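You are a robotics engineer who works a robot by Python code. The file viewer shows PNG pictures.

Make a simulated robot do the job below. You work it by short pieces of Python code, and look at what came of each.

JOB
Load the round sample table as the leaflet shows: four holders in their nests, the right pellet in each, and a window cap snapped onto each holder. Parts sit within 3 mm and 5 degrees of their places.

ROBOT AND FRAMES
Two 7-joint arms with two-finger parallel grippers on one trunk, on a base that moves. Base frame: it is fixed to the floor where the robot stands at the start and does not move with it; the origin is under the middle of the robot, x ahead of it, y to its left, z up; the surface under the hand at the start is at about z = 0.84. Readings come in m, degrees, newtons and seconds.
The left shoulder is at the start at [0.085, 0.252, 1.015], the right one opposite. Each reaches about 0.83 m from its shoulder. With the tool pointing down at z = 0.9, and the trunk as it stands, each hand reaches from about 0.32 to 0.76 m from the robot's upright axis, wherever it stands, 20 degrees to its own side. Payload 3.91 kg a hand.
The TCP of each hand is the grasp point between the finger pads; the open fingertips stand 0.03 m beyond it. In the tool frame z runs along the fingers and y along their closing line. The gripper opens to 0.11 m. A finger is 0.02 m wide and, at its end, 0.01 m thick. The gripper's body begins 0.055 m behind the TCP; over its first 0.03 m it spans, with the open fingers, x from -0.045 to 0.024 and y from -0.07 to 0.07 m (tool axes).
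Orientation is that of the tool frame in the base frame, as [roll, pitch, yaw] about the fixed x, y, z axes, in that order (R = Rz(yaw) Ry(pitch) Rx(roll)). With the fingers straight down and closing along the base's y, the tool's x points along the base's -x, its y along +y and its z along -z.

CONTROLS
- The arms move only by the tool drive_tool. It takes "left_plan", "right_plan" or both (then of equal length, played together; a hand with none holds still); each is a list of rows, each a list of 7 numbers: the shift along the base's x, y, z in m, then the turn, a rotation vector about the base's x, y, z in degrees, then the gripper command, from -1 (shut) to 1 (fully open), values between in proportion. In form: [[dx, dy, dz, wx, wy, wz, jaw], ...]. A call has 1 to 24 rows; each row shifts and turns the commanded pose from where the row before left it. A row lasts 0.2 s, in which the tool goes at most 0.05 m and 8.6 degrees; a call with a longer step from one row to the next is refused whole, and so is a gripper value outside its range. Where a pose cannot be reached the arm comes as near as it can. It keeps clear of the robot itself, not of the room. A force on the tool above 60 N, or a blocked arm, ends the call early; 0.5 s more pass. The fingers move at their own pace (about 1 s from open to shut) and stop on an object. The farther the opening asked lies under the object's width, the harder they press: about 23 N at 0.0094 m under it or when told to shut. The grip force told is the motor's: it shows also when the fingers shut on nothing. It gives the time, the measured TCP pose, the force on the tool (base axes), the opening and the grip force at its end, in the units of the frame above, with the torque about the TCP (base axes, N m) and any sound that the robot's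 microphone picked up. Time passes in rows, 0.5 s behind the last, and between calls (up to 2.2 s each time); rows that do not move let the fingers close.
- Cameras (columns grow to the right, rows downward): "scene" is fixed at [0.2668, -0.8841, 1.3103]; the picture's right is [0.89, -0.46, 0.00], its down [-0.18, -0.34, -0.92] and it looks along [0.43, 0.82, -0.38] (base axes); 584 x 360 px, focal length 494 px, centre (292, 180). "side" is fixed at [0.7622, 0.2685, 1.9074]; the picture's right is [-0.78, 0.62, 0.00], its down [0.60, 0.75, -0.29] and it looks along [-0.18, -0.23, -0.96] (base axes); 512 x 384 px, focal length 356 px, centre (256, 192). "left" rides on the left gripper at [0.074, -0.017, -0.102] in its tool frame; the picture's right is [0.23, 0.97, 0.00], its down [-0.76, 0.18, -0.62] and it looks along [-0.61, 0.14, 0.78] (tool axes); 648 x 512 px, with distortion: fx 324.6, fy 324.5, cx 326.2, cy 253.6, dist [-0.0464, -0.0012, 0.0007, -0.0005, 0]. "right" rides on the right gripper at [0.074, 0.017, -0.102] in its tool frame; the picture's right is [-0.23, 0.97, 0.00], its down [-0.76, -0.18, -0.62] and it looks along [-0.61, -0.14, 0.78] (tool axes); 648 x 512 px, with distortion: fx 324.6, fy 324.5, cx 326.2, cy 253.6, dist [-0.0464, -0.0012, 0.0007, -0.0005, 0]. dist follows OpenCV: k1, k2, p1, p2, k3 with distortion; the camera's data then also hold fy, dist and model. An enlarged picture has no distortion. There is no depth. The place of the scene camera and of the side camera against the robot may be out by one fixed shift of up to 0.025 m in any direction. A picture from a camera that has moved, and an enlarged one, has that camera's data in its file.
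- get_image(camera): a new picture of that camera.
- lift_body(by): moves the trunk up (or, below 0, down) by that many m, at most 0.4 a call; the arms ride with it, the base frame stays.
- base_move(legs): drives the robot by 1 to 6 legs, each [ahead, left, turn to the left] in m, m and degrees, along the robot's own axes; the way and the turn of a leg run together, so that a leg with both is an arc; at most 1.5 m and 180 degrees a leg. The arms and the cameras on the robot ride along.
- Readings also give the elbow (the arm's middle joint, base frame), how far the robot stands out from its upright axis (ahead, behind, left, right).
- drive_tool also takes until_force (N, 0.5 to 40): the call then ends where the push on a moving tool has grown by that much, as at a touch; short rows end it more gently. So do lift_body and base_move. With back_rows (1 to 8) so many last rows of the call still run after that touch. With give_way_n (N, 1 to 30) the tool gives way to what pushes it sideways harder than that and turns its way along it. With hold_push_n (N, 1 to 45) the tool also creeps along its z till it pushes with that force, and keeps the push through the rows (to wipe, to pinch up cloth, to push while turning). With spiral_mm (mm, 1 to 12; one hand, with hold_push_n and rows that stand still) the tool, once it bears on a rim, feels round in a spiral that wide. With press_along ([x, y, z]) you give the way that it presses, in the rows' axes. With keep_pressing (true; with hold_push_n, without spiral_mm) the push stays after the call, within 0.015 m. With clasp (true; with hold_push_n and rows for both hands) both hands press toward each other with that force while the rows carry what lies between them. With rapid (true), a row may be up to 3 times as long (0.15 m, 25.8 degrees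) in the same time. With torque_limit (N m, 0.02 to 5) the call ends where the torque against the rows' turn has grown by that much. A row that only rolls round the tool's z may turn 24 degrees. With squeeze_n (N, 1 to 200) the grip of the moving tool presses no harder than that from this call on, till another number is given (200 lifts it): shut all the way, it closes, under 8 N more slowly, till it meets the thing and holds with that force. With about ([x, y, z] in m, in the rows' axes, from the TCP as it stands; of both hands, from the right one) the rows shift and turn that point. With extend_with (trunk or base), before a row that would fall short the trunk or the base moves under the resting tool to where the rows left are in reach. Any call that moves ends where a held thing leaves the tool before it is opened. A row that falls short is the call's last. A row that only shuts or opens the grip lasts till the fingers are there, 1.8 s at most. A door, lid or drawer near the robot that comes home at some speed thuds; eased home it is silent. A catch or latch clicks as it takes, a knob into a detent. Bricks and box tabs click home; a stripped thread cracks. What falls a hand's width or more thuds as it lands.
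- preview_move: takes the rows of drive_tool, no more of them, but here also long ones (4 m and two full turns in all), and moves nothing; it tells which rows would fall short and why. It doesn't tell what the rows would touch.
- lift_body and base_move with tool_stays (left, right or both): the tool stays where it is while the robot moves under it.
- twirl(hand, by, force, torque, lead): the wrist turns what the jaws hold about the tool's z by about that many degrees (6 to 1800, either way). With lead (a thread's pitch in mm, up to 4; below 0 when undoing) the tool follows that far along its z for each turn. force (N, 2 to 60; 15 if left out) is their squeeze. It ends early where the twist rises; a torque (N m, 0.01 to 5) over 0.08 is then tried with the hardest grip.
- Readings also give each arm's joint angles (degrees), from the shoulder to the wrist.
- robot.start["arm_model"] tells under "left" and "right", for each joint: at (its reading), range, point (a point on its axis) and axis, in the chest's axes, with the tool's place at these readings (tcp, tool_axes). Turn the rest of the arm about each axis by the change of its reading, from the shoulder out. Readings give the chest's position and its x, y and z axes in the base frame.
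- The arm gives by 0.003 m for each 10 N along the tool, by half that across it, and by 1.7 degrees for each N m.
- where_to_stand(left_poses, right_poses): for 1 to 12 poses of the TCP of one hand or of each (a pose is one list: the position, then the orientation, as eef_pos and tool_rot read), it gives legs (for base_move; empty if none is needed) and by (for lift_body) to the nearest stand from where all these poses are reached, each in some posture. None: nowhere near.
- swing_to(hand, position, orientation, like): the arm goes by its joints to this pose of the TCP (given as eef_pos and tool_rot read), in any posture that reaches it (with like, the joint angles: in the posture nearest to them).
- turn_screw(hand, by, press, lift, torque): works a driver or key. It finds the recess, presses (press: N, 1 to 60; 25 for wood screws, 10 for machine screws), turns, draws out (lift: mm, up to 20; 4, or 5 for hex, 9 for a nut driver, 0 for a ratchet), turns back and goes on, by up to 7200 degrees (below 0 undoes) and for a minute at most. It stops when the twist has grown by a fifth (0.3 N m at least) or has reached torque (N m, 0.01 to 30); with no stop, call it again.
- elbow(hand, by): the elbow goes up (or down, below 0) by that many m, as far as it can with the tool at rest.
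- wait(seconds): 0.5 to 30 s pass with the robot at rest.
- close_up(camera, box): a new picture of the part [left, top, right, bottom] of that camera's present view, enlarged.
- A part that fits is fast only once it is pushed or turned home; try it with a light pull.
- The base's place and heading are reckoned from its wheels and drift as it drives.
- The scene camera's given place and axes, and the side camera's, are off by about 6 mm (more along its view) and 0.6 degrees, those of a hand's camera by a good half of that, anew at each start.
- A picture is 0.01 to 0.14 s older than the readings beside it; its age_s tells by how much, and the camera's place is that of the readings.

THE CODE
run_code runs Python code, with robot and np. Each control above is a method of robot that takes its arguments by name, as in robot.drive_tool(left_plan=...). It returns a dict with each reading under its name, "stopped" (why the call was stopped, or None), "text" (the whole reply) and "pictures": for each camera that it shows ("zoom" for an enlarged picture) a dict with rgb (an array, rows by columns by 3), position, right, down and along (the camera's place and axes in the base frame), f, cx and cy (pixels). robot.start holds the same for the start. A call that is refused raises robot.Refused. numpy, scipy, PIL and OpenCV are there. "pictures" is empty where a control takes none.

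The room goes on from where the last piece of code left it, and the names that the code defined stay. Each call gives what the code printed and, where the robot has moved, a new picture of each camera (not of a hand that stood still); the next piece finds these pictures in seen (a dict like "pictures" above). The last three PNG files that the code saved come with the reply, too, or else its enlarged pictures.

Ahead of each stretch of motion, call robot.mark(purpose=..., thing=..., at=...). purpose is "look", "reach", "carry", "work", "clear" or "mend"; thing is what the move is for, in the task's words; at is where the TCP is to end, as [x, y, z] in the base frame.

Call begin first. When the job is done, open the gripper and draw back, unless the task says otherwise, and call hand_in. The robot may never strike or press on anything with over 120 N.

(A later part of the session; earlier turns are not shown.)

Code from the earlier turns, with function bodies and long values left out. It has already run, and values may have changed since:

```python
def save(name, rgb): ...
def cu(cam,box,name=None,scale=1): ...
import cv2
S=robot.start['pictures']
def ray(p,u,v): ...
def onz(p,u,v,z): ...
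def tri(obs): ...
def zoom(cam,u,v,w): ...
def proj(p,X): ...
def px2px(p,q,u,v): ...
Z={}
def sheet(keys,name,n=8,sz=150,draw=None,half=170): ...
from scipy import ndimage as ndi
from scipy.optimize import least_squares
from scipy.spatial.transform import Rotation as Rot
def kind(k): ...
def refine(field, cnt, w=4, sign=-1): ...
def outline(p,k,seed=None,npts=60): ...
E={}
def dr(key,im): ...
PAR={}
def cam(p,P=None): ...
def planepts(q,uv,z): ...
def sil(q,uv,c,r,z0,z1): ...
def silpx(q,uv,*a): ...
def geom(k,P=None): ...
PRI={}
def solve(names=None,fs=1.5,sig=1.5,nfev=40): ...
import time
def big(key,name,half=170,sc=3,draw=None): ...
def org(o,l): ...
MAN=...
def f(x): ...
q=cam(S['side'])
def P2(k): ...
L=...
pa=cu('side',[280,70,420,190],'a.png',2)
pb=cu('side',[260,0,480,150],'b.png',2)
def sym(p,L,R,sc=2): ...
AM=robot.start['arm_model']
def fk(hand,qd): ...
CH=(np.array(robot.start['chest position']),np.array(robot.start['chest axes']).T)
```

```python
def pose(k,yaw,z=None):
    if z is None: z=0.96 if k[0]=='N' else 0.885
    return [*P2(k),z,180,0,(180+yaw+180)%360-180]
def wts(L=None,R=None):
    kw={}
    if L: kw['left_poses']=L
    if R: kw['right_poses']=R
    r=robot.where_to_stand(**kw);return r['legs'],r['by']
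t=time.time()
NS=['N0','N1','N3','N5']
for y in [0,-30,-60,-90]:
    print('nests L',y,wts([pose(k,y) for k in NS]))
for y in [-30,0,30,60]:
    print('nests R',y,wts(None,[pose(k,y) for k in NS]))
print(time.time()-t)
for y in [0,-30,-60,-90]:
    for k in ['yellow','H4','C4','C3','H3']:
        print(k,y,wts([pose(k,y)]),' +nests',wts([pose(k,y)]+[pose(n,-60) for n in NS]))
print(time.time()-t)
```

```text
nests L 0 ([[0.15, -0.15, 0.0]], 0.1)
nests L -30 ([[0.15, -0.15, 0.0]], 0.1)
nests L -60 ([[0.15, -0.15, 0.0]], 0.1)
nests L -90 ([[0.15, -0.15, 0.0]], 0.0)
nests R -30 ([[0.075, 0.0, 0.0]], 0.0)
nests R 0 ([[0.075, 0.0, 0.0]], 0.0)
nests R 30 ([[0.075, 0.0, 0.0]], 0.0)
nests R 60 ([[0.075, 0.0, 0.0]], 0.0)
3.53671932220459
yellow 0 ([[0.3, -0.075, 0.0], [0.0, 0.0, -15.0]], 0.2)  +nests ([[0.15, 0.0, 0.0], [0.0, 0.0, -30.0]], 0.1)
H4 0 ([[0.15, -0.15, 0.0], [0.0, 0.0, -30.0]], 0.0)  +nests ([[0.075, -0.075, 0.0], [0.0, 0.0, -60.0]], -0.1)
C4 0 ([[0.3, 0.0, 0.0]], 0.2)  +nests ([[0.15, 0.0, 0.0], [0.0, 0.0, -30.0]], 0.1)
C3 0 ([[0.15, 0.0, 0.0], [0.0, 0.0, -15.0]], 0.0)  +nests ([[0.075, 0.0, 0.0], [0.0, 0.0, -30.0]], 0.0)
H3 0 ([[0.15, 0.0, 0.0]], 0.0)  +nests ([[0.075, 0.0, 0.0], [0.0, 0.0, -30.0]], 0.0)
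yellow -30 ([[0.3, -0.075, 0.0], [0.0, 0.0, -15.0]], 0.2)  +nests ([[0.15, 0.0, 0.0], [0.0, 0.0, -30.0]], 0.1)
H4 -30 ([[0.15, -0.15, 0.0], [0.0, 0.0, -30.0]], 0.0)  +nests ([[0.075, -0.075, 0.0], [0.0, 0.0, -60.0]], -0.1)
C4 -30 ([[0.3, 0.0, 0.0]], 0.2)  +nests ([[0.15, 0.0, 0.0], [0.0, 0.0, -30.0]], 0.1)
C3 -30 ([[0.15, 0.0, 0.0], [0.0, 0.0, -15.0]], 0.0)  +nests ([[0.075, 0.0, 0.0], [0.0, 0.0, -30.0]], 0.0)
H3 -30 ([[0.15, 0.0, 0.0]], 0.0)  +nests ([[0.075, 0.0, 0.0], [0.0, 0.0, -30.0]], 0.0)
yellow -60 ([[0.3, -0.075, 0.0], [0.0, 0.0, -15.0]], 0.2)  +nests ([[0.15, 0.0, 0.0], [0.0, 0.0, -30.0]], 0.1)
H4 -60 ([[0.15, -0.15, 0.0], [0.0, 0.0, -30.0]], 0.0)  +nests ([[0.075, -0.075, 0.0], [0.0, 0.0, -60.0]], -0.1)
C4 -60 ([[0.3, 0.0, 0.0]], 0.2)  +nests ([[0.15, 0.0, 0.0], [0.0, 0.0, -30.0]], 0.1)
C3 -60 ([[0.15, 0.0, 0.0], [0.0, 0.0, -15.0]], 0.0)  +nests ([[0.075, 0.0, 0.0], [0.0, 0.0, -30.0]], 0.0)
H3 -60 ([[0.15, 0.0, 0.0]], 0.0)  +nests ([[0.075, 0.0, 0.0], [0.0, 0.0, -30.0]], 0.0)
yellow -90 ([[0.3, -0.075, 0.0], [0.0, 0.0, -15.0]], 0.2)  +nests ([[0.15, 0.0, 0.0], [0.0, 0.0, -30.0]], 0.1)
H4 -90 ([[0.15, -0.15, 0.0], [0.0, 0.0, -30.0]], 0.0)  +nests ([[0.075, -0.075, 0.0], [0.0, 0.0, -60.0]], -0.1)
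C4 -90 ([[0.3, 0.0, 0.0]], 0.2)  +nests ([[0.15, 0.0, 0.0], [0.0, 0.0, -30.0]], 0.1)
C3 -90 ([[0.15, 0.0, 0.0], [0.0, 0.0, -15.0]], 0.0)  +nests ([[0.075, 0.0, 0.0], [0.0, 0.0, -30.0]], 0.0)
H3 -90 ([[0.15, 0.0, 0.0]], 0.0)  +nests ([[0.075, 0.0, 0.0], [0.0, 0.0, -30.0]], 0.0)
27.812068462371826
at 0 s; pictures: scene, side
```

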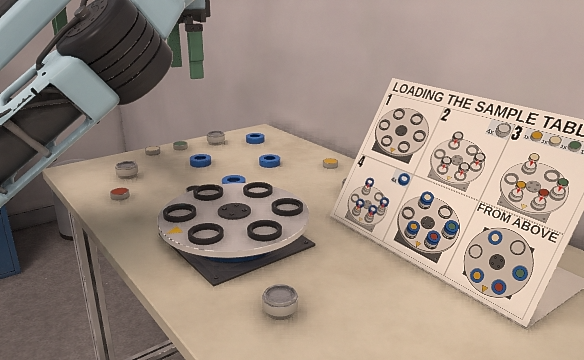

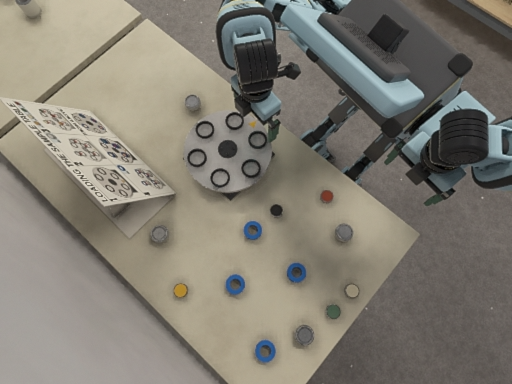

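```python
far=[pose(k,-30) for k in ['yellow','C4','C3','C1','C2','H3','green','cream']]
print('B all',wts(far+[pose(n,-60) for n in NS]))
print('B H4',wts([pose('yellow',-30),pose('C4',-30),pose('H4',-90)]+[pose(n,-60) for n in NS]))
print('B H4 + right N0',wts([pose('yellow',-30),pose('C4',-30),pose('H4',-90)]+[pose(n,-60) for n in NS],[pose('N0',0)]))
for y in [0,45,90]: print('red R',y,wts(None,[pose('red',y)]), wts([pose('H2',0)],[pose('red',y),pose('H1',0),pose('N1',0)]))
print('H2 N5 L',wts([pose('H2',0),pose('N5',-45)]))
print('H2 red + nests L',wts([pose('H2',0),pose('red',0)]+[pose(n,-60) for n in NS]))
for x in [0.85,0.95,1.05,1.15]: print(x,wts([[x,0.2,0.885,180,0,180]]))
```

```text
B all ([[0.15, 0.0, 0.0], [0.0, 0.0, -30.0]], 0.1)
B H4 ([[0.225, 0.0, 0.0], [0.0, 0.0, -30.0]], 0.2)
B H4 + right N0 ([[0.225, 0.0, 0.0], [0.0, 0.0, -30.0]], 0.2)
red R 0 ([], 0.0) ([], 0.0)
red R 45 ([], 0.0) ([], 0.0)
red R 90 ([], 0.0) ([], 0.0)
H2 N5 L ([[0.075, 0.0, 0.0]], 0.0)
H2 red + nests L ([[0.075, -0.225, 0.0]], 0.1)
0.85 ([[0.15, 0.0, 0.0], [0.0, 0.0, -30.0]], 0.1)
0.95 ([[0.3, -0.075, 0.0], [0.0, 0.0, -15.0]], 0.2)
1.05 ([[0.525, 0.675, 0.0], [0.0, 0.0, -90.0]], 0.0)
1.15 ([[0.525, 0.675, 0.0], [0.0, 0.0, -90.0]], 0.0)
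at 0 s; pictures: scene, side
```

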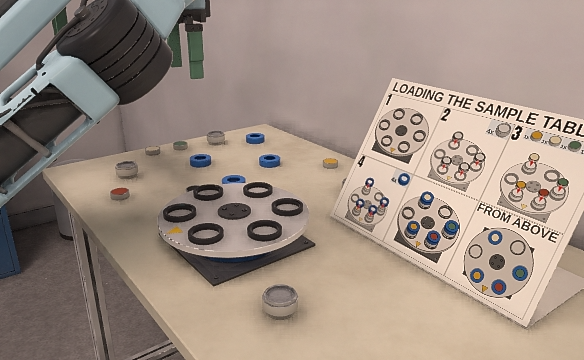

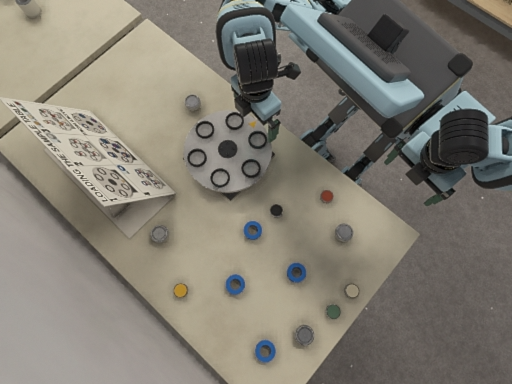

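```python
LAST=dict(robot.start)
def RT(psi,lean=0):
    c,s=np.cos(np.radians(psi)),np.sin(np.radians(psi))
    return np.array([[c,s,0],[s,-c,0],[0,0,-1.]])@Rot.from_euler('y',-lean,degrees=True).as_matrix()
def cur(h):
    return np.array(LAST[h+'_eef_pos'],float),Rot.from_euler('xyz',LAST[h+'_tool_rot'],degrees=True).as_matrix()
def J(gap): return float(np.clip(gap/0.11*2-1,-1,1))
JAW={'left':1.0,'right':1.0}
def psi_of(Rm): return np.degrees(np.arctan2(Rm[0,1],-Rm[1,1]))
def path(h,wps,start=None,smooth=2.0,vrot=8.2,n=None,jaw0=None):
    """wps: list of dict(p, psi, lean, v, jaw). psi is taken the short way unless dpsi is given"""
    p0,R0=start or cur(h);ps=psi_of(R0)
    l0=-Rot.from_matrix(RT(ps).T@R0).as_rotvec(degrees=True)[1]
    Eres=Rot.from_matrix(R0@RT(ps,l0).T).as_rotvec()
    X=[np.r_[p0,ps,l0,JAW[h] if jaw0 is None else jaw0,1.0]];T=[0]
    for w in wps:
        a=X[-1].copy();b=a.copy();b[6]=0
        if 'p' in w: b[:3]=w['p']
        if 'dp' in w: b[:3]+=w['dp']
        if 'psi' in w: b[3]=a[3]+(w['psi']-a[3]+180)%360-180
        if 'lean' in w: b[4]=w['lean']
        if 'jaw' in w: b[5]=w['jaw']
        T.append(T[-1]+max(np.linalg.norm(b[:3]-a[:3])/w.get('v',0.045),np.hypot(b[3]-a[3],b[4]-a[4])/vrot,w.get('t',0.01)));X.append(b)
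    X=np.array(X);T=np.array(T);tot=T[-1]+smooth
    N=n or int(np.ceil(tot-1e-6))
    ts=np.linspace(0,tot,N+1);off=np.linspace(0,smooth,21)
    Y=np.array([[np.interp(t-off,T,X[:,j]).mean() for j in range(7)] for t in ts])
    Rs=[Rot.from_rotvec(Eres*y[6]).as_matrix()@RT(y[3],y[4]) for y in Y]
    rows=[[*(Y[i+1,:3]-Y[i,:3]),*Rot.from_matrix(Rs[i+1]@Rs[i].T).as_rotvec(degrees=True),float(np.clip(Y[i+1,5],-1,1))] for i in range(N)]
    return [[float(x) for x in r] for r in rows]
def longrows(h,seq,start=None):
    p,Rm=start or cur(h);rows=[]
    for s in seq:
        q=np.array(s[0],float);Q=RT(*s[1:]);rows.append([*map(float,q-p),*map(float,Rot.from_matrix(Q@Rm.T).as_rotvec(degrees=True)),0.]);p,Rm=q,Q
    return rows
def X3(k,z): return np.r_[P2(k),z]
for psi in [135,110,90]:
    print(psi,robot.preview_move(right_plan=longrows('right',[(X3('H1',.95),psi),(X3('H1',.887),psi),(X3('H1',.98),psi),(X3('N1',.98),psi),(X3('N1',.945),psi),(X3('N1',1.0),psi)]))['text'])
for psi in [-135,-90,-60,-10]:
    print(psi,robot.preview_move(left_plan=longrows('left',[(X3('H2',.95),psi),(X3('H2',.887),psi),(X3('H2',.95),psi),([.45,.40,.98],psi)]))['text'])
for psi in [135,110,90]:
  R_=longrows('right',[(X3('H1',.95),110),(X3('H1',.887),110),(X3('H1',.98),110),(X3('N1',.98),110),(X3('N1',.945),110),(X3('N1',1.0),110),([.47,0.03,1.0],psi),(X3('red',.93),psi),(X3('red',.88),psi),(X3('red',.95),psi),([.42,0,1.0],psi),([.35,-.35,1.0],90)])
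  L_=longrows('left',[(X3('H2',.95),-70),(X3('H2',.887),-70),(X3('H2',.95),-70)]+[([.45,.42,.98],-20)]*9)
  print(psi,robot.preview_move(left_plan=L_,right_plan=R_)['text'])
```

```text
135 every row is in reach
110 every row is in reach
90 every row is in reach
-135 every row is in reach
-90 every row is in reach
-60 every row is in reach
-10 every row is in reach
135 right hand would fall short: row 8, 9, 10 (row 8: the arm would meet the robot's body; short by 0.019 m and 0.0 degrees; another posture of the arm reaches the last pose; with extend_with the robot looks for a place from which the rows are in reach)
110 right hand would fall short: row 8, 9, 10 (row 8: the arm would meet the robot's body; short by 0.018 m and 0.0 degrees; another posture of the arm reaches the last pose; with extend_with the robot looks for a place from which the rows are in reach)
90 right hand would fall short: row 8, 9, 10 (row 8: the arm would meet the robot's body; short by 0.018 m and 0.0 degrees; another posture of the arm reaches the last pose; with extend_with the robot looks for a place from which the rows are in reach)
at 0 s; pictures: scene, side
```

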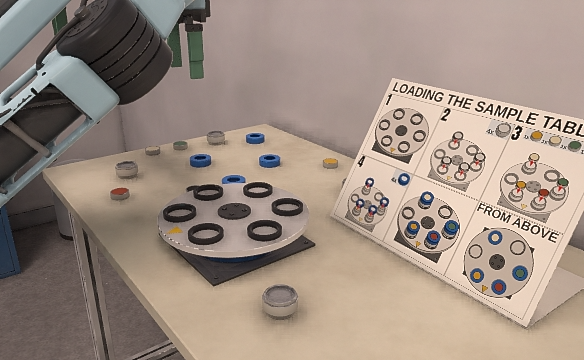

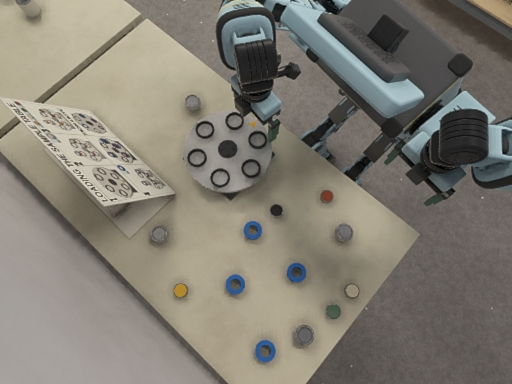

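```python
def show(r,hands=('left','right')):
    print('t',r['t'],'stopped:',r['stopped'])
    for h in hands:
        print(h,'p',r[h+'_eef_pos'],'rot',r[h+'_tool_rot'],'F',r[h+'_wrist_force'],'M',r[h+'_moment'],'gap',r[h+'_finger_gap'],'grip',r[h+'_grip_force'],'q',r[h+'_joint angles'],'elb',r[h+'_elbow'])
    known={'stopped','text','t','pictures'}
    for k,v in r.items():
        if k not in known and not any(k==h+'_'+s for h in('left','right') for s in['eef_pos','tool_rot','wrist_force','moment','finger_gap','grip_force','joint angles','elbow']): print(' ',k,v)
def upd(r):
    LAST.update({k:v for k,v in r.items() if k!='pictures'});return r
def drive(L=None,R=None,check=True,**kw):
    pl={}
    if L: pl['left_plan']=L
    if R: pl['right_plan']=R
    if check:
        t=robot.preview_move(**pl)['text']
        if 'every row' not in t: raise RuntimeError(t)
    r=upd(robot.drive_tool(**pl,**kw))
    if L: JAW['left']=L[-1][6]
    if R: JAW['right']=R[-1][6]
    show(r,[h for h,x in(('left',L),('right',R)) if x]);return r
def both(wl,wr,**kw):
    n=max(len(path('left',wl,**kw)),len(path('right',wr,**kw)))
    return path('left',wl,n=n,**kw),path('right',wr,n=n,**kw)
L,R=both([dict(p=X3('H2',1.0),psi=-70,jaw=J(.075)),dict(p=X3('H2',.935),v=.035)],[dict(p=X3('H1',1.0),psi=110,jaw=J(.075)),dict(p=X3('H1',.935),v=.035)])
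print(len(L))
robot.mark(purpose='reach',thing='holders',at=[float(v) for v in X3('H1',.935)])
r=drive(L,R);print(r['text'])
```

```text
18
t 4.2 stopped: None
left p [0.4272, 0.2731, 0.9347] rot [179.8, 0.1, -70.0] F [0.6, 0.4, -0.2] M [0.03, -0.03, 0.01] gap 0.0748 grip 0.0 q [7.5, 133.8, 33.9, 122.6, -57.3, 69.5, -20.3] elb [0.2212, 0.4792, 1.2194]
right p [0.5212, -0.3579, 0.9347] rot [179.8, 0.0, 110.1] F [0.2, 0.5, 0.0] M [0.01, -0.02, 0.01] gap 0.0752 grip 0.1 q [147.3, 60.0, -101.0, 98.8, -77.8, 96.5, -71.7] elb [0.2631, -0.5266, 1.078]
  left joints allow a turn about the tool's z of [160.0, -200.0]
  right joints allow a turn about the tool's z of [240.0, -100.0]
  trunk travel left (down, up) [-0.275, 0.239]
  robot x, y, heading [0.005, 0.0039, -0.0]
  stands out [0.582, 0.319, 0.56, 0.597]
  chest position [0.0688, 0.0003, 1.0258]
  chest axes [[0.8198, 0.0, -0.5727], [0.0, 1.0, 0.0], [0.5727, 0.0, 0.8198]]
t: 4.2
left_eef_pos: [0.4272, 0.2731, 0.9347]
left_tool_rot: [179.8, 0.1, -70.0]
left_wrist_force: [0.6, 0.4, -0.2]
left_moment: [0.03, -0.03, 0.01]
left_finger_gap: 0.0748
left_grip_force: 0.0
left_joint angles: [7.5, 133.8, 33.9, 122.6, -57.3, 69.5, -20.3]
left_elbow: [0.2212, 0.4792, 1.2194]
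right_eef_pos: [0.5212, -0.3579, 0.9347]
right_tool_rot: [179.8, 0.0, 110.1]
right_wrist_force: [0.2, 0.5, 0.0]
right_moment: [0.01, -0.02, 0.01]
right_finger_gap: 0.0752
right_grip_force: 0.1
right_joint angles: [147.3, 60.0, -101.0, 98.8, -77.8, 96.5, -71.7]
right_elbow: [0.2631, -0.5266, 1.078]
left joints allow a turn about the tool's z of: [160.0, -200.0]
right joints allow a turn about the tool's z of: [240.0, -100.0]
trunk travel left (down, up): [-0.275, 0.239]
robot x, y, heading: [0.005, 0.0039, -0.0]
stands out: [0.582, 0.319, 0.56, 0.597]
chest position: [0.0688, 0.0003, 1.0258]
chest axes: [[0.8198, 0.0, -0.5727], [0.0, 1.0, 0.0], [0.5727, 0.0, 0.8198]]
at 4 s; pictures: scene, right, left, side
```

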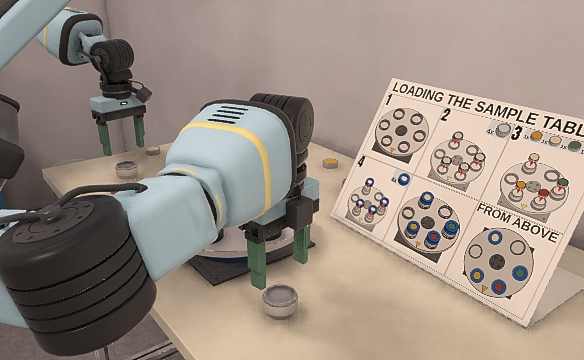

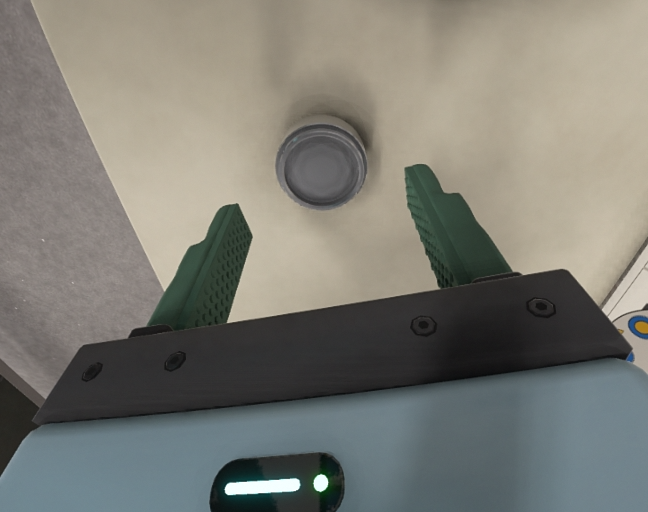

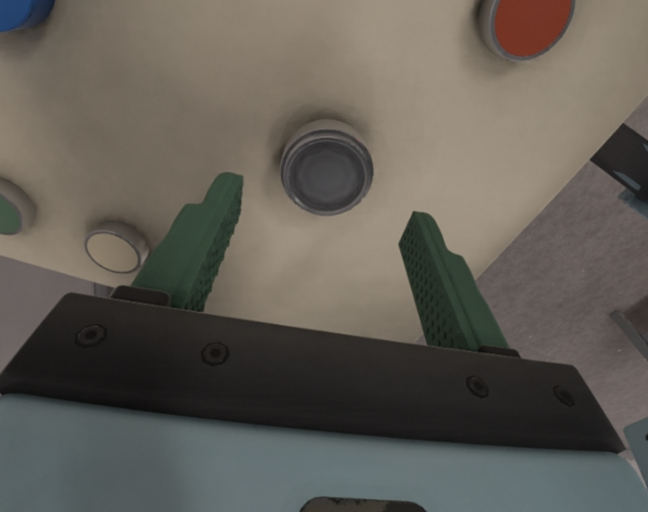

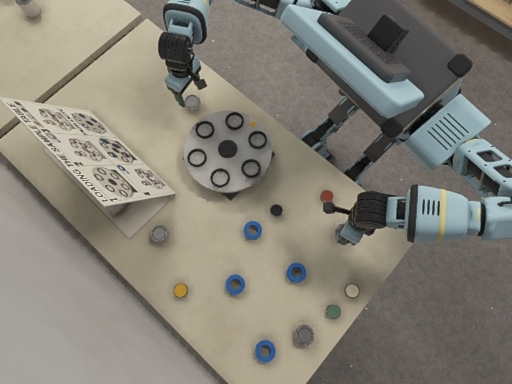

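```python
PAR.update(rA=.0257,hA=.02446,hB=.01014,rC=.0204,hC=.0293,rD=.0229,hD=.0303)
VIEW={'n':0};STAND={'s':0}
def addview(c,vid):
    for i in range(6):
        n='v%s%s_%d'%(c,vid,i)
        if n not in PAR: PAR[n]=0.0;PRI[n]=(0,.0004 if i<3 else .0012)
for c in('left','right'): addview(c,0)
for key,p in Z.items(): p['view']=0;p['stand']=0
def cam(p,P=None):
    P=PAR if P is None else P
    c=p['cam']
    if 'M' not in p:
        u,_,vt=np.linalg.svd(np.c_[p['right'],p['down'],p['along']]);p['M']=u@vt
    M=p['M'];t=np.array([P[c+str(i)] for i in range(3)]);w=np.array([P[c+str(i)] for i in range(3,6)])
    o=np.array(p['position'])+M@t;M=M@cv2.Rodrigues(w)[0]
    if c in('scene','side'): o=o+np.array([P['sh0'],P['sh1'],P['sh2']])
    else:
        n='v%s%s_'%(c,p.get('view'))
        if n+'0' in P:
            v=np.array([P[n+str(i)] for i in range(6)]);Rv=cv2.Rodrigues(v[3:])[0]
            arm=-0.12*M[:,2];o=o-arm+Rv@arm+v[:3];M=Rv@M
        s=p.get('stand',0)
        if s:
            Rs=cv2.Rodrigues(np.array([0,0,P['s%d_2'%s]]))[0];c0=np.array([.55,0,0])
            o=c0+Rs@(o-c0)+[P['s%d_0'%s],P['s%d_1'%s],0];M=Rs@M
    return dict(position=o,right=M[:,0],down=M[:,1],along=M[:,2],f=p['f'],cx=p['cx'],cy=p['cy'],fy=p.get('fy',p['f']),dist=p.get('dist'))
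class Spy(dict):
    def __init__(s,d): super().__init__(d);s.used=set()
    def __getitem__(s,k): s.used.add(k);return dict.__getitem__(s,k)
def circ(k,w):
    def g(P):
        z=P['z0']+P['h'+w];return np.array([P[k+'x'],P[k+'y']]),P['rA' if w=='B' else 'r'+w],z,z
    return g
def std(k): return lambda P: geom(k,P)
OBS=[]
def addobs(p,uv,g,tag,sig=0.6,fs=1.2):
    if len(uv)<4: return
    w=1/sig/np.sqrt(max(len(uv)/8,1))
    def f(P):
        r=silpx(cam(p,P),uv,*g(P));return np.sign(r)*fs*np.sqrt(np.log1p((r/fs)**2))*w
    addf(f,tag,p=p,uv=uv,g=g)
def addf(f,tag,**kw):
    sp=Spy(PAR);f(sp);OBS.append(dict(f=f,tag=tag,deps=sorted(sp.used),**kw))
for key,uv in E.items(): addobs(Z[key],uv,std(key[0]),key)
for n in 'ABCD':
    for key,uv in MAN[n]: addobs(Z[key],uv,circ(key[0],n),key+(n,),sig=1.0)
def bundle(it=12,free=None):
    names=sorted({d for o in OBS for d in o['deps']}) if free is None else free
    ix={n:i for i,n in enumerate(names)};lam=1e-4
    obs=[o for o in OBS if any(d in ix for d in o['deps'])]
    def cost(P): return sum((o['f'](P)**2).sum() for o in obs)+sum(((P[n]-m)/s)**2 for n,(m,s) in PRI.items() if n in ix)
    c0=cost(PAR)
    for _ in range(it):
        H=np.eye(len(names))*1;g=np.zeros(len(names))
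        for o in obs:
            d=[n for n in o['deps'] if n in ix];r=o['f'](PAR);Jm=np.empty((len(r),len(d)))
            for j,n in enumerate(d):
                v=PAR[n];PAR[n]=v+2e-6;Jm[:,j]=(o['f'](PAR)-r)/2e-6;PAR[n]=v
            i=[ix[n] for n in d];H[np.ix_(i,i)]+=Jm.T@Jm;g[i]+=Jm.T@r
        for n,(m,s) in PRI.items():
            if n in ix: H[ix[n],ix[n]]+=1/s**2;g[ix[n]]+=(PAR[n]-m)/s**2
        dx=-np.linalg.solve(H,g);ok=False
        for a in(1,.5,.25,.1,.03):
            P=dict(PAR);P.update({n:PAR[n]+a*dx[i] for n,i in ix.items()});c=cost(P)
            if c<c0: ok=True;break
        if not ok: break
        PAR.update(P);dc=c0-c;c0=c
        if dc<0.02: break
    return c0,dict(zip(names,np.sqrt(np.diag(np.linalg.inv(H)))))
def rep(sd,names): print(' | '.join('%s %.4f(%.1f)'%(n,PAR[n],sd.get(n,0)*1000) for n in names))
def zoomat(c,X,rad,base=None):
    base=base or robot.get_image(camera=c)['pictures'][c];base['cam']=c;base['view']=VIEW['n'];base['stand']=STAND['s']
    q=cam(base);u,v=proj(q,X)[0];d=np.dot(np.array(X)-q['position'],q['along'])
    p=zoom(c,u,v,max(rad/d*base['f']*4.2,{'scene':98,'side':86}.get(c,108)));p['view']=VIEW['n'];p['stand']=STAND['s']
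    p['seed']=proj(cam(p),X)[0];return p
def fields(p):
    im=cv2.GaussianBlur(p['rgb'].astype(np.float32),(0,0),1.0);R,G,B=im[...,0],im[...,1],im[...,2];L=im.mean(2)+8
    return dict(L=np.log(L),BR=(B-R)/L,RG=(R-G)/L,GR=(G-R)/L,RB=(R-B)/L,green=(G-np.maximum(R,B))/L)
def edges(p,c,r,z,fld,sign,w=8,arc=None,thr=0.0,n=72,nofinger=True):
    """sign +1: field grows outward. arc=(centre deg relative to direction toward camera, half width)"""
    q=cam(p);F=p.setdefault('F',None) or fields(p);p['F']=F
    a0=np.arctan2(*(q['position'][:2]-c)[::-1])
    a=a0+(np.linspace(-np.pi,np.pi,n,endpoint=False) if arc is None else np.radians(arc[0]+np.linspace(-arc[1],arc[1],max(int(n*arc[1]/180),6))))
    def ring(a): return proj(q,np.c_[c[0]+r*np.cos(a),c[1]+r*np.sin(a),np.full(len(a),z)])
    U=ring(a);t=ring(a+.01)-ring(a-.01);t/=np.linalg.norm(t,axis=1)[:,None];nr=np.c_[t[:,1],-t[:,0]]
    nr*=np.sign(np.sum(nr*(U-proj(q,[*c,z])),1))[:,None]
    s=np.arange(-w-2,w+2.01,.25);V=0
    for o in(-2,-1,0,1,2):
        P=U[:,None]+nr[:,None]*s[None,:,None]+t[:,None]*o
        V=V+ndi.map_coordinates(F[fld],[P[...,1],P[...,0]],order=1,mode='nearest')/5
    G=np.gradient(ndi.gaussian_filter1d(V,2,axis=1),axis=1)*4
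    G=(G*sign if sign else abs(G))[:,8:-8];i=G.argmax(1);out=U+nr*s[8:-8][i][:,None]
    H,W=F['L'].shape;ok=(G.max(1)>thr)&(i>0)&(i<G.shape[1]-1)&(out[:,0]>4)&(out[:,1]>4)&(out[:,0]<W-5)&(out[:,1]<H-5)
    if nofinger:
        gm=ndi.binary_dilation(ndi.binary_opening(F['green']>0.09,iterations=2),iterations=5)
        ok&=~gm[np.clip(out[:,1].astype(int),0,H-1),np.clip(out[:,0].astype(int),0,W-1)]
    return out[ok]
def fitxy(items,c0,fs=1.0,freez=False):
    """items: (p,uv,r,z0,z1)"""
    qs=[cam(i[0]) for i in items]
    def f(x): 
        dz=x[2] if freez else 0
        return np.concatenate([silpx(q,uv,x[:2],r,a+dz,b+dz) for q,(p,uv,r,a,b) in zip(qs,items) if len(uv)])
    x=np.r_[c0,0] if freez else np.array(c0)
    for s in(8,3,fs): r=least_squares(f,x,x_scale=.001,loss='cauchy',f_scale=s);x=r.x
    return x,np.median(abs(r.fun)),int((abs(r.fun)<2).sum()),len(r.fun)
def holder_edges(p,c,zb,w):
    return {'A':edges(p,c,PAR['rA'],zb+PAR['hA'],'BR',-1,w,arc=(0,85),thr=.01),'D':edges(p,c,PAR['rD'],zb+PAR['hD'],'BR',-1,w,arc=(180,45),thr=.01),
            'B':edges(p,c,PAR['rA'],zb+PAR['hB'],'L',-1,min(w,5),arc=(0,55),thr=.01),'C':edges(p,c,PAR['rC'],zb+PAR['hC'],'L',1,min(w,4),thr=.02)}
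def find_holder(p,c,zb,ws=(30,10,4)):
    for w in ws:
        e=holder_edges(p,c,zb,w);use='AD' if w>5 else 'ABCD'
        c,*st=fitxy([(p,e[n],PAR['rA' if n=='B' else 'r'+n],zb+PAR['h'+n],zb+PAR['h'+n]) for n in use],c)
    return c,e,st
def mark_im(p,uvs,sc=1):
    im=cv2.resize(p['rgb'].astype(np.uint8),None,fx=sc,fy=sc,interpolation=cv2.INTER_CUBIC)
    for uv,col in zip(uvs,[(255,0,0),(0,255,0),(255,255,0),(0,255,255),(255,0,255),(255,255,255)]*3):
        for u,v in uv: cv2.circle(im,(int(round((u+.5)*sc-.5)),int(round((v+.5)*sc-.5))),1 if sc==1 else 2,col,-1)
    return im
def hcat(ims):
    H=max(i.shape[0] for i in ims);return np.hstack([np.pad(i,((0,H-i.shape[0]),(0,0),(0,0))) for i in ims])
def newview():
    VIEW['n']+=1
    for c in('left','right'): addview(c,VIEW['n'])
newview();ims=[];tmp={}
for k,c in(('H1','right'),('H2','left')):
    p=zoomat(c,X3(k,PAR['z0']+.025),.026)
    cc,e,st=find_holder(p,P2(k),PAR['z0']);print(k,cc,P2(k),st);ims.append(mark_im(p,e.values()));tmp[k]=(p,e)
save('a.png',hcat(ims))
```

```text
H1 [ 0.52104762 -0.35970274] [ 0.52202396 -0.35898477] [np.float64(0.40573593748840037), 131, 139]
H2 [0.42935437 0.27213129] [0.42622887 0.27249808] [np.float64(0.6830778241975262), 127, 132]
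at 4 s; pictures: a.png
```

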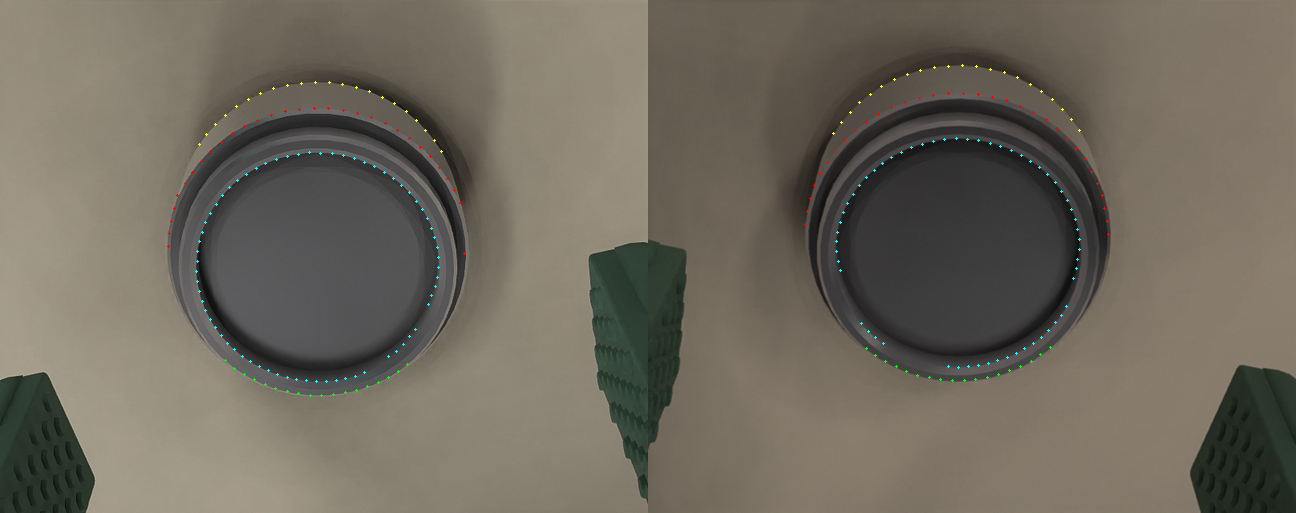

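```python
def add_holder(k,p,e,sig=1.0,use='ABCD'):
    for n in use: addobs(p,e[n],circ(k,n),(k,p['cam'],p['view'],n),sig=sig)
for k,(p,e) in tmp.items(): add_holder(k,p,e)
ims=[]
for k,c in [('H1','side'),('H2','side'),('H2','scene'),('H3','side'),('H3','scene'),('H3','left'),('H4','side'),('H4','right')]:
    p=Z[k,c];cc,e,st=find_holder(p,P2(k),PAR['z0'],ws=(8,4,3));print(k,c,cc.round(4),st)
    add_holder(k,p,e,use='ABD' if k+c!='H4right' else 'AB')
    u,v=p['seed'].astype(int);ims.append(cv2.resize(mark_im(p,e.values(),2)[max(2*v-240,0):2*v+240,2*u-240:2*u+240],(330,330)))
save('a.png',np.vstack([hcat(ims[:4]),hcat(ims[4:])]))
def pellet_edges(p,k,c,z,w):
    fld,thr={'red':('RG',.04),'green':('GR',.01),'yellow':('RB',.04),'cream':('RB',.015),'black':('L',.05)}[k]
    return edges(p,c,PAR['rp'],z,fld,1 if k=='black' else -1,w,thr=thr,nofinger=(k!='green'))
def find_pellet(p,k,c,z,ws=(25,8,3)):
    for w in ws:
        e=pellet_edges(p,k,c,z,w);c,*st=fitxy([(p,e,PAR['rp'],z,z)],c)
    return c,e,st
ims=[]
for k in ['red','cream','green']:
    z=PAR['z0']+PAR['hp'];p=zoomat('left',X3(k,z),.02);cc,e,st=find_pellet(p,k,P2(k),z);print(k,cc,P2(k),st);ims.append(mark_im(p,[e]));tmp[k]=(p,e)
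save('b.png',hcat(ims))
pf=zoomat('scene',cur('right')[0]+[0,0,-.03],.035);pg=zoomat('scene',cur('left')[0]+[0,0,-.03],.03)
save('c.png',np.vstack([mark_im(pf,[],2),mark_im(pg,[],2)]))
```

```text
H1 side [ 0.5219 -0.3589] [np.float64(0.27570032395041966), 134, 142]
H2 side [0.4263 0.2724] [np.float64(0.5088411867700937), 113, 125]
H2 scene [0.4264 0.2728] [np.float64(0.29149509132748447), 134, 137]
H3 side [0.701  0.4122] [np.float64(0.23657022745790843), 128, 128]
H3 scene [0.7011 0.4129] [np.float64(0.25149044284586697), 120, 125]
H3 left [0.701  0.4122] [np.float64(0.4915416099349237), 143, 146]
H4 side [ 0.8522 -0.0615] [np.float64(0.7304022803309654), 122, 142]
H4 right [ 0.8528 -0.0615] [np.float64(0.4784057698349766), 79, 85]
red [0.39130512 0.15739713] [0.38848778 0.15756156] [np.float64(0.01477274043580352), 47, 47]
cream [0.52235618 0.4087243 ] [0.51932527 0.40926375] [np.float64(0.4699824522260959), 72, 72]
green [0.60116742 0.41697938] [0.59836818 0.41770971] [np.float64(0.44251947823561544), 30, 30]
at 4 s; pictures: a.png, b.png, c.png
```

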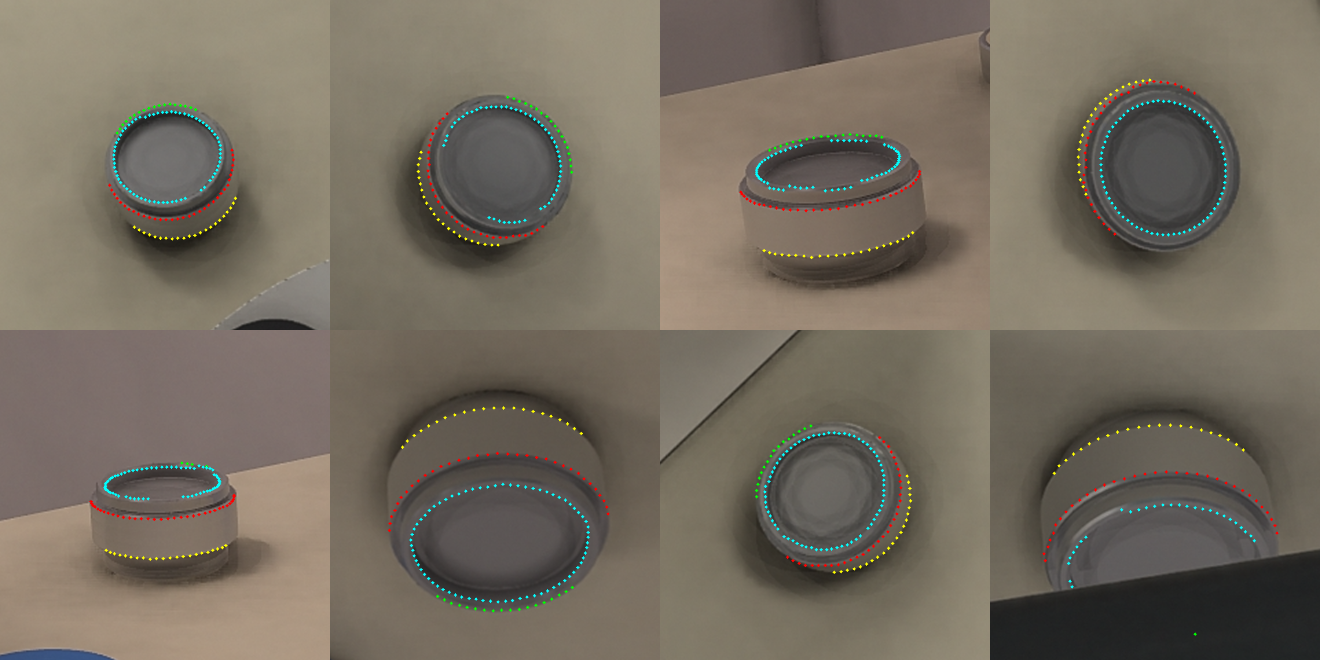

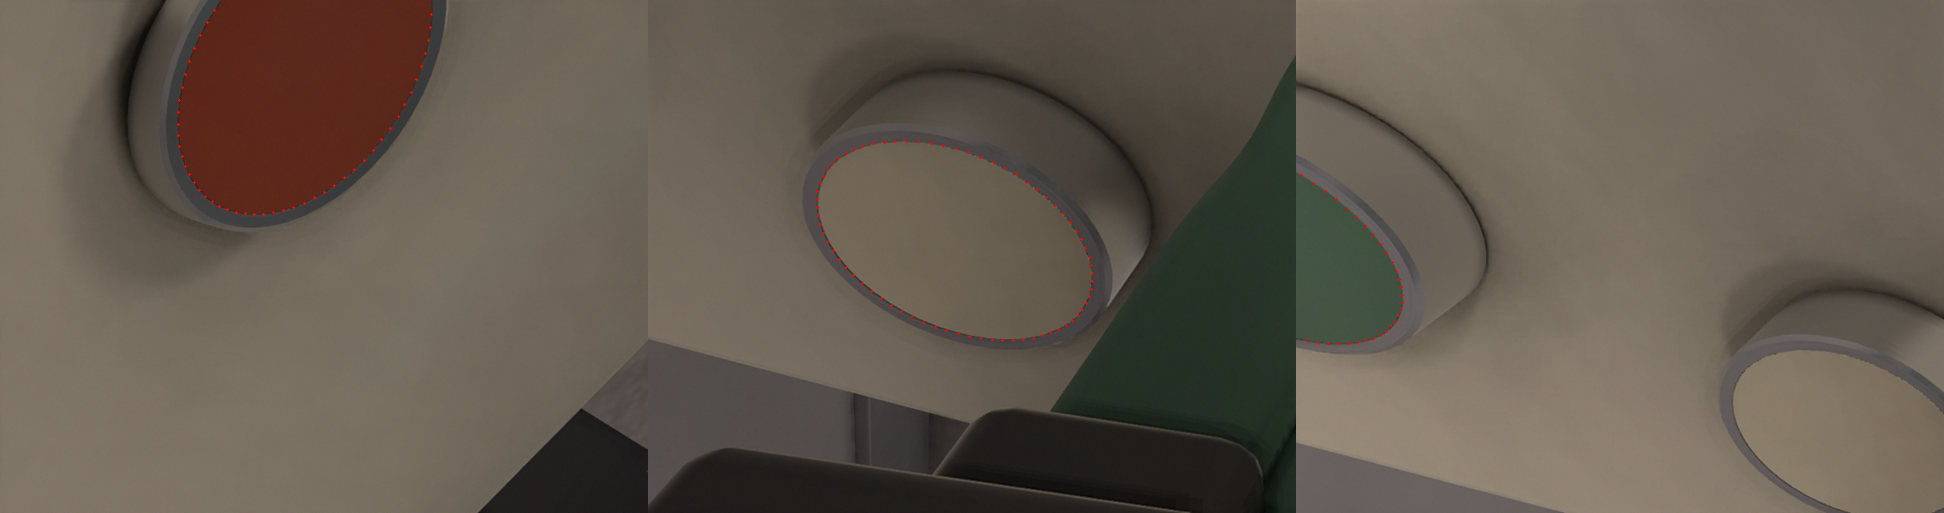

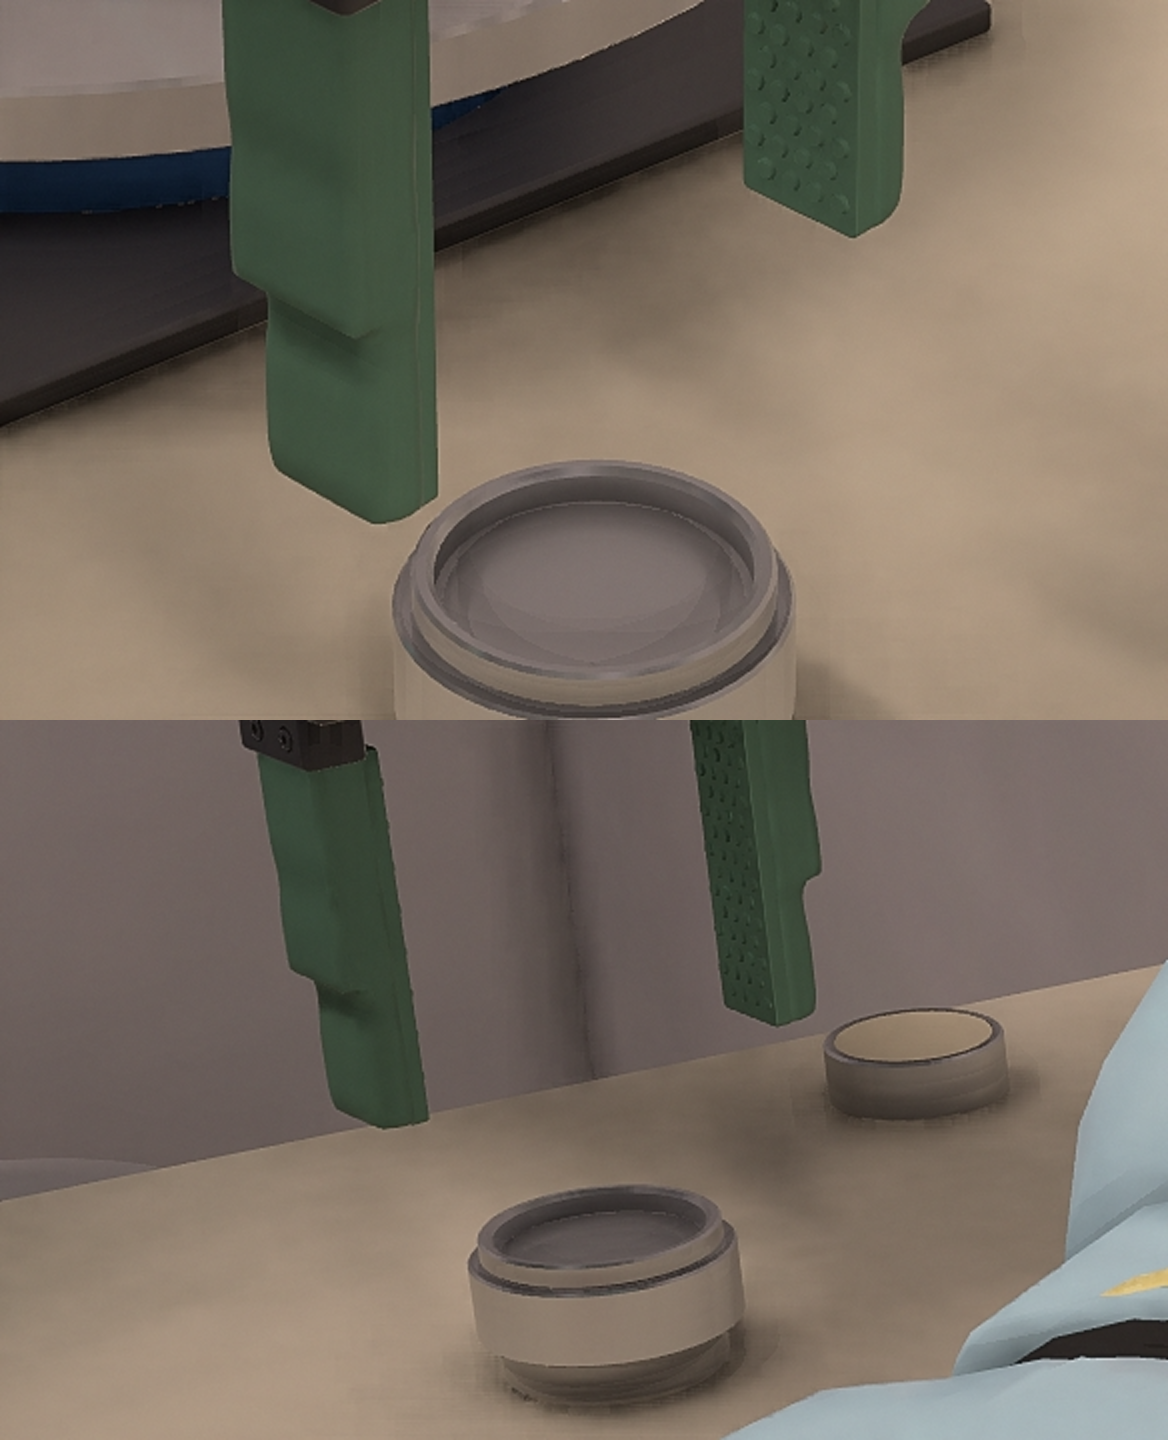

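```python
for k in ['red','cream','green']:
    p,e=tmp[k];addobs(p,e,std(k),(k,'left',p['view']),sig=1.0)
FT={}
ims=[]
for h,uvs in(('right',[(240,220),(412,178)]),('left',[(236,187),(410,226)])):
    for i,uv in enumerate(uvs):
        p=zoom(h,*uv,108);p['view']=VIEW['n'];p['stand']=0;FT[h,i]=p;ims.append(p['rgb'].astype(np.uint8)[:512])
g=np.vstack([hcat(ims[:2]),hcat(ims[2:])]);save('a.png',np.clip(g*1.5,0,255))
```

```text
at 4 s; pictures: a.png
```

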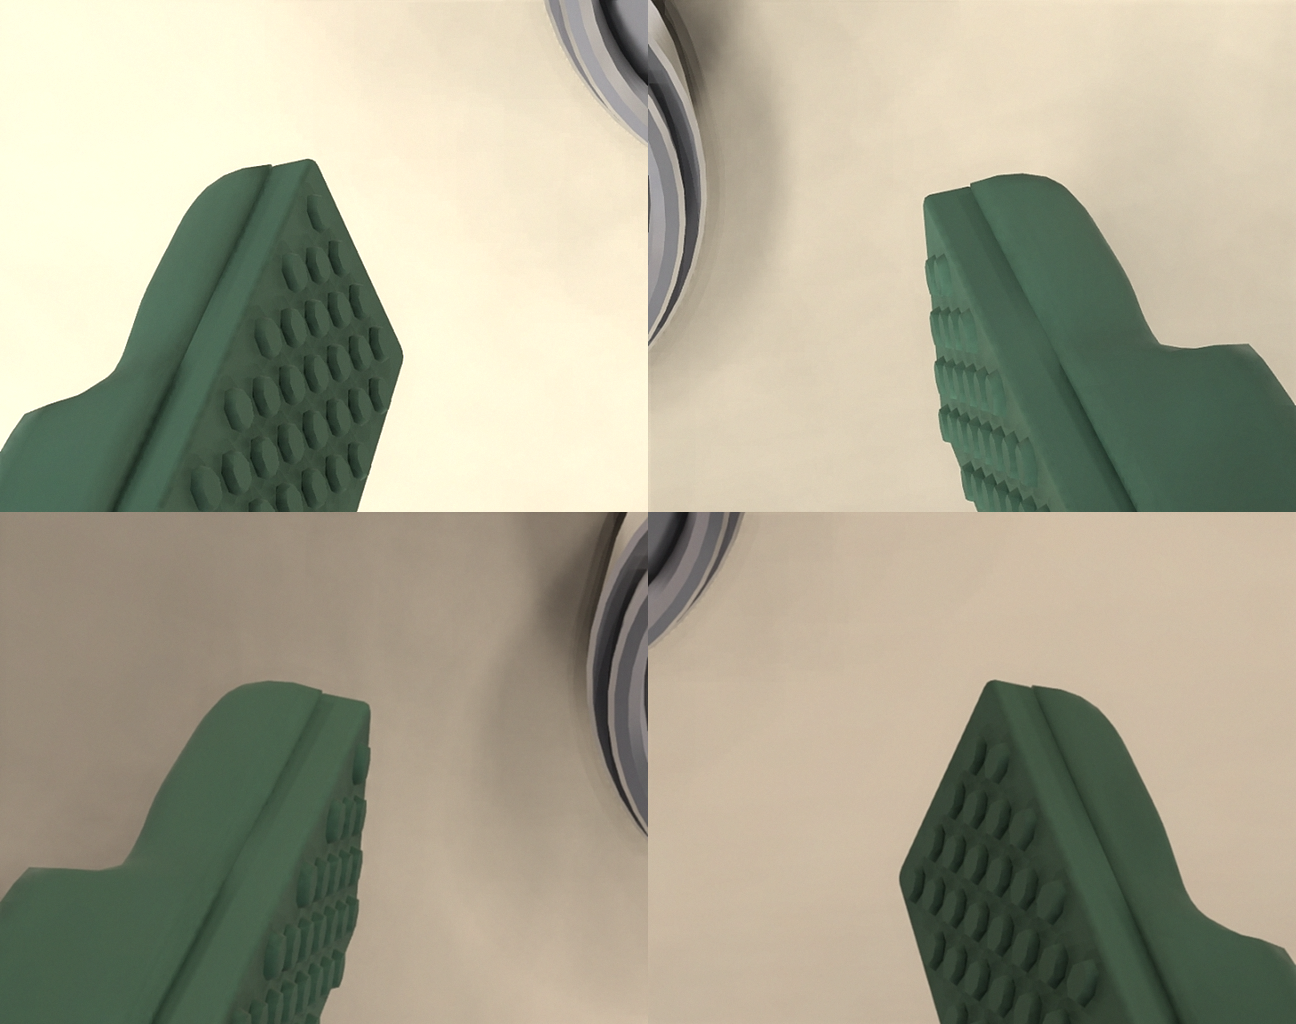

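```python
PAR.update(fw=.01,fy=.0005,fz=.03);PRI['fz']=(.03,.0007);PRI['fw']=(.01,.001);PRI['fy']=(0,.002)
def toolpose(h,rd,vid,stand,P):
    p,Rm=rd;n='v%s%s_'%(h,vid)
    v=np.array([P[n+str(i)] for i in range(6)]);Rv=cv2.Rodrigues(v[3:])[0]
    p=p+v[:3];Rm=Rv@Rm
    if stand:
        Rs=cv2.Rodrigues(np.array([0,0,P['s%d_2'%stand]]))[0];c0=np.array([.55,0,0])
        p=c0+Rs@(p-c0)+[P['s%d_0'%stand],P['s%d_1'%stand],0];Rm=Rs@Rm
    return p,Rm
def addcorner(p,h,sx,sy,uv,sig):
    rd=cur(h);gap=LAST[h+'_finger_gap'];vid=VIEW['n'];st=STAND['s']
    def f(P):
        t,Rm=toolpose(h,rd,vid,st,P);X=t+Rm@[sx*P['fw'],sy*(gap/2+P['fy']),P['fz']]
        return (proj(cam(p,P),X)[0]-uv)/sig
    addf(f,('corner',p['cam'],h,sx,sy))
for p,h,sx,sy,uv,s in [(FT['right',0],'right',1,-1,(315,158),4),(FT['right',0],'right',-1,-1,(404,357),4),(FT['right',1],'right',1,1,(276,196),4),
  (FT['left',0],'left',1,-1,(370,190),4),(FT['left',1],'left',1,1,(342,167),4),(FT['left',1],'left',-1,1,(250,367),4),
  (pf,'right',1,1,(372,91.5),1.5),(pf,'right',-1,1,(427,118.5),1.5),(pf,'right',-1,-1,(218.5,248),1.5),(pg,'left',-1,-1,(362,143.5),1.5),(pg,'left',1,-1,(389,152.5),1.5),(pg,'left',1,1,(214,200),1.5)]:
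    addcorner(p,h,sx,sy,np.array(uv),s)
t=time.time();c,sd=bundle();print(c,time.time()-t)
rep(sd,[n for n in sd if n[0]!='v']);rep(sd,[n for n in sd if n[0]=='v'])
print([(o['tag'][1:],o['f'](PAR).round(1)) for o in OBS if o['tag'][0]=='corner'])
```

```text
328.55809595759854 6.763125896453857
C1x 0.6312(0.3) | C1y 0.0986(0.3) | C2x 0.6100(0.3) | C2y 0.2729(0.3) | C3x 0.7669(0.4) | C3y 0.1890(0.4) | C4x 0.8106(0.5) | C4y 0.3775(0.5) | H1x 0.5201(0.4) | H1y -0.3588(0.4) | H2x 0.4271(0.3) | H2y 0.2733(0.3) | H3x 0.7023(0.5) | H3y 0.4120(0.4) | H4x 0.8521(0.4) | H4y -0.0627(0.4) | Rn 0.0958(0.1) | an -2.4544(0.8) | blackx 0.5380(0.3) | blacky 0.0960(0.3) | creamx 0.5207(0.4) | creamy 0.4099(0.4) | fw 0.0097(0.1) | fy 0.0009(0.1) | fz 0.0293(0.7) | greenx 0.5997(0.4) | greeny 0.4179(0.4) | hA 0.0248(0.1) | hB 0.0102(0.1) | hC 0.0295(0.2) | hD 0.0300(0.2) | hc 0.0167(0.1) | hh 0.0043(0.2) | hn 0.0094(0.1) | hp 0.0135(0.1) | left0 0.0009(0.2) | left1 -0.0024(0.5) | left2 0.0033(0.6) | left3 0.0033(1.1) | left4 -0.0027(1.1) | left5 0.0051(1.0) | rA 0.0258(0.1) | rC 0.0204(0.0) | rD 0.0231(0.1) | rc 0.0271(0.0) | redx 0.3887(0.3) | redy 0.1585(0.2) | rh 0.0298(0.1) | right0 0.0014(0.2) | right1 -0.0007(0.5) | right2 0.0001(0.6) | right3 0.0011(1.2) | right4 -0.0027(1.3) | right5 0.0026(1.2) | rn 0.0288(0.0) | rp 0.0174(0.0) | scene0 -0.0010(2.9) | scene1 0.0067(3.4) | scene2 0.0002(3.6) | scene3 -0.0025(0.2) | scene4 0.0102(0.7) | scene5 -0.0006(0.4) | sh0 -0.0098(3.0) | sh1 -0.0020(3.3) | sh2 -0.0081(3.5) | side0 0.0006(2.9) | side1 -0.0009(3.4) | side2 0.0033(3.4) | side3 0.0046(1.0) | side4 -0.0001(1.1) | side5 0.0053(0.8) | tx 0.5403(0.3) | ty -0.1367(0.3) | yellowx 0.8979(0.5) | yellowy 0.1055(0.4) | z0 0.8409(0.7) | zd 0.8986(0.7)
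vleft0_0 -0.0006(0.3) | vleft0_1 -0.0005(0.3) | vleft0_2 0.0002(0.3) | vleft0_3 -0.0002(1.0) | vleft0_4 0.0007(1.0) | vleft0_5 -0.0010(0.9) | vleft1_0 0.0002(0.3) | vleft1_1 0.0003(0.3) | vleft1_2 0.0001(0.3) | vleft1_3 0.0003(1.0) | vleft1_4 0.0003(1.0) | vleft1_5 0.0002(0.9) | vright0_0 0.0009(0.3) | vright0_1 0.0007(0.3) | vright0_2 -0.0002(0.3) | vright0_3 0.0002(1.1) | vright0_4 -0.0002(1.1) | vright0_5 -0.0002(1.1) | vright1_0 -0.0002(0.3) | vright1_1 -0.0002(0.3) | vright1_2 0.0000(0.3) | vright1_3 -0.0002(1.2) | vright1_4 0.0002(1.2) | vright1_5 -0.0001(1.2)
[(('right', 'right', 1, -1), array([-1.2, -0.3])), (('right', 'right', -1, -1), array([-0.5, -0.4])), (('right', 'right', 1, 1), array([ 0.2, -0.6])), (('left', 'left', 1, -1), array([0.7, 0.8])), (('left', 'left', 1, 1), array([-0.4, -0.1])), (('left', 'left', -1, 1), array([ 0.1, -0.6])), (('scene', 'right', 1, 1), array([-0.4, -0.4])), (('scene', 'right', -1, 1), array([ 0.3, -0.4])), (('scene', 'right', -1, -1), array([ 0.1, -0. ])), (('scene', 'left', -1, -1), array([-0.6, -0.2])), (('scene', 'left', 1, -1), array([-0.9,  0.9])), (('scene', 'left', 1, 1), array([-0.4,  0.5]))]
at 4 s; pictures: none, as the robot has not moved
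```

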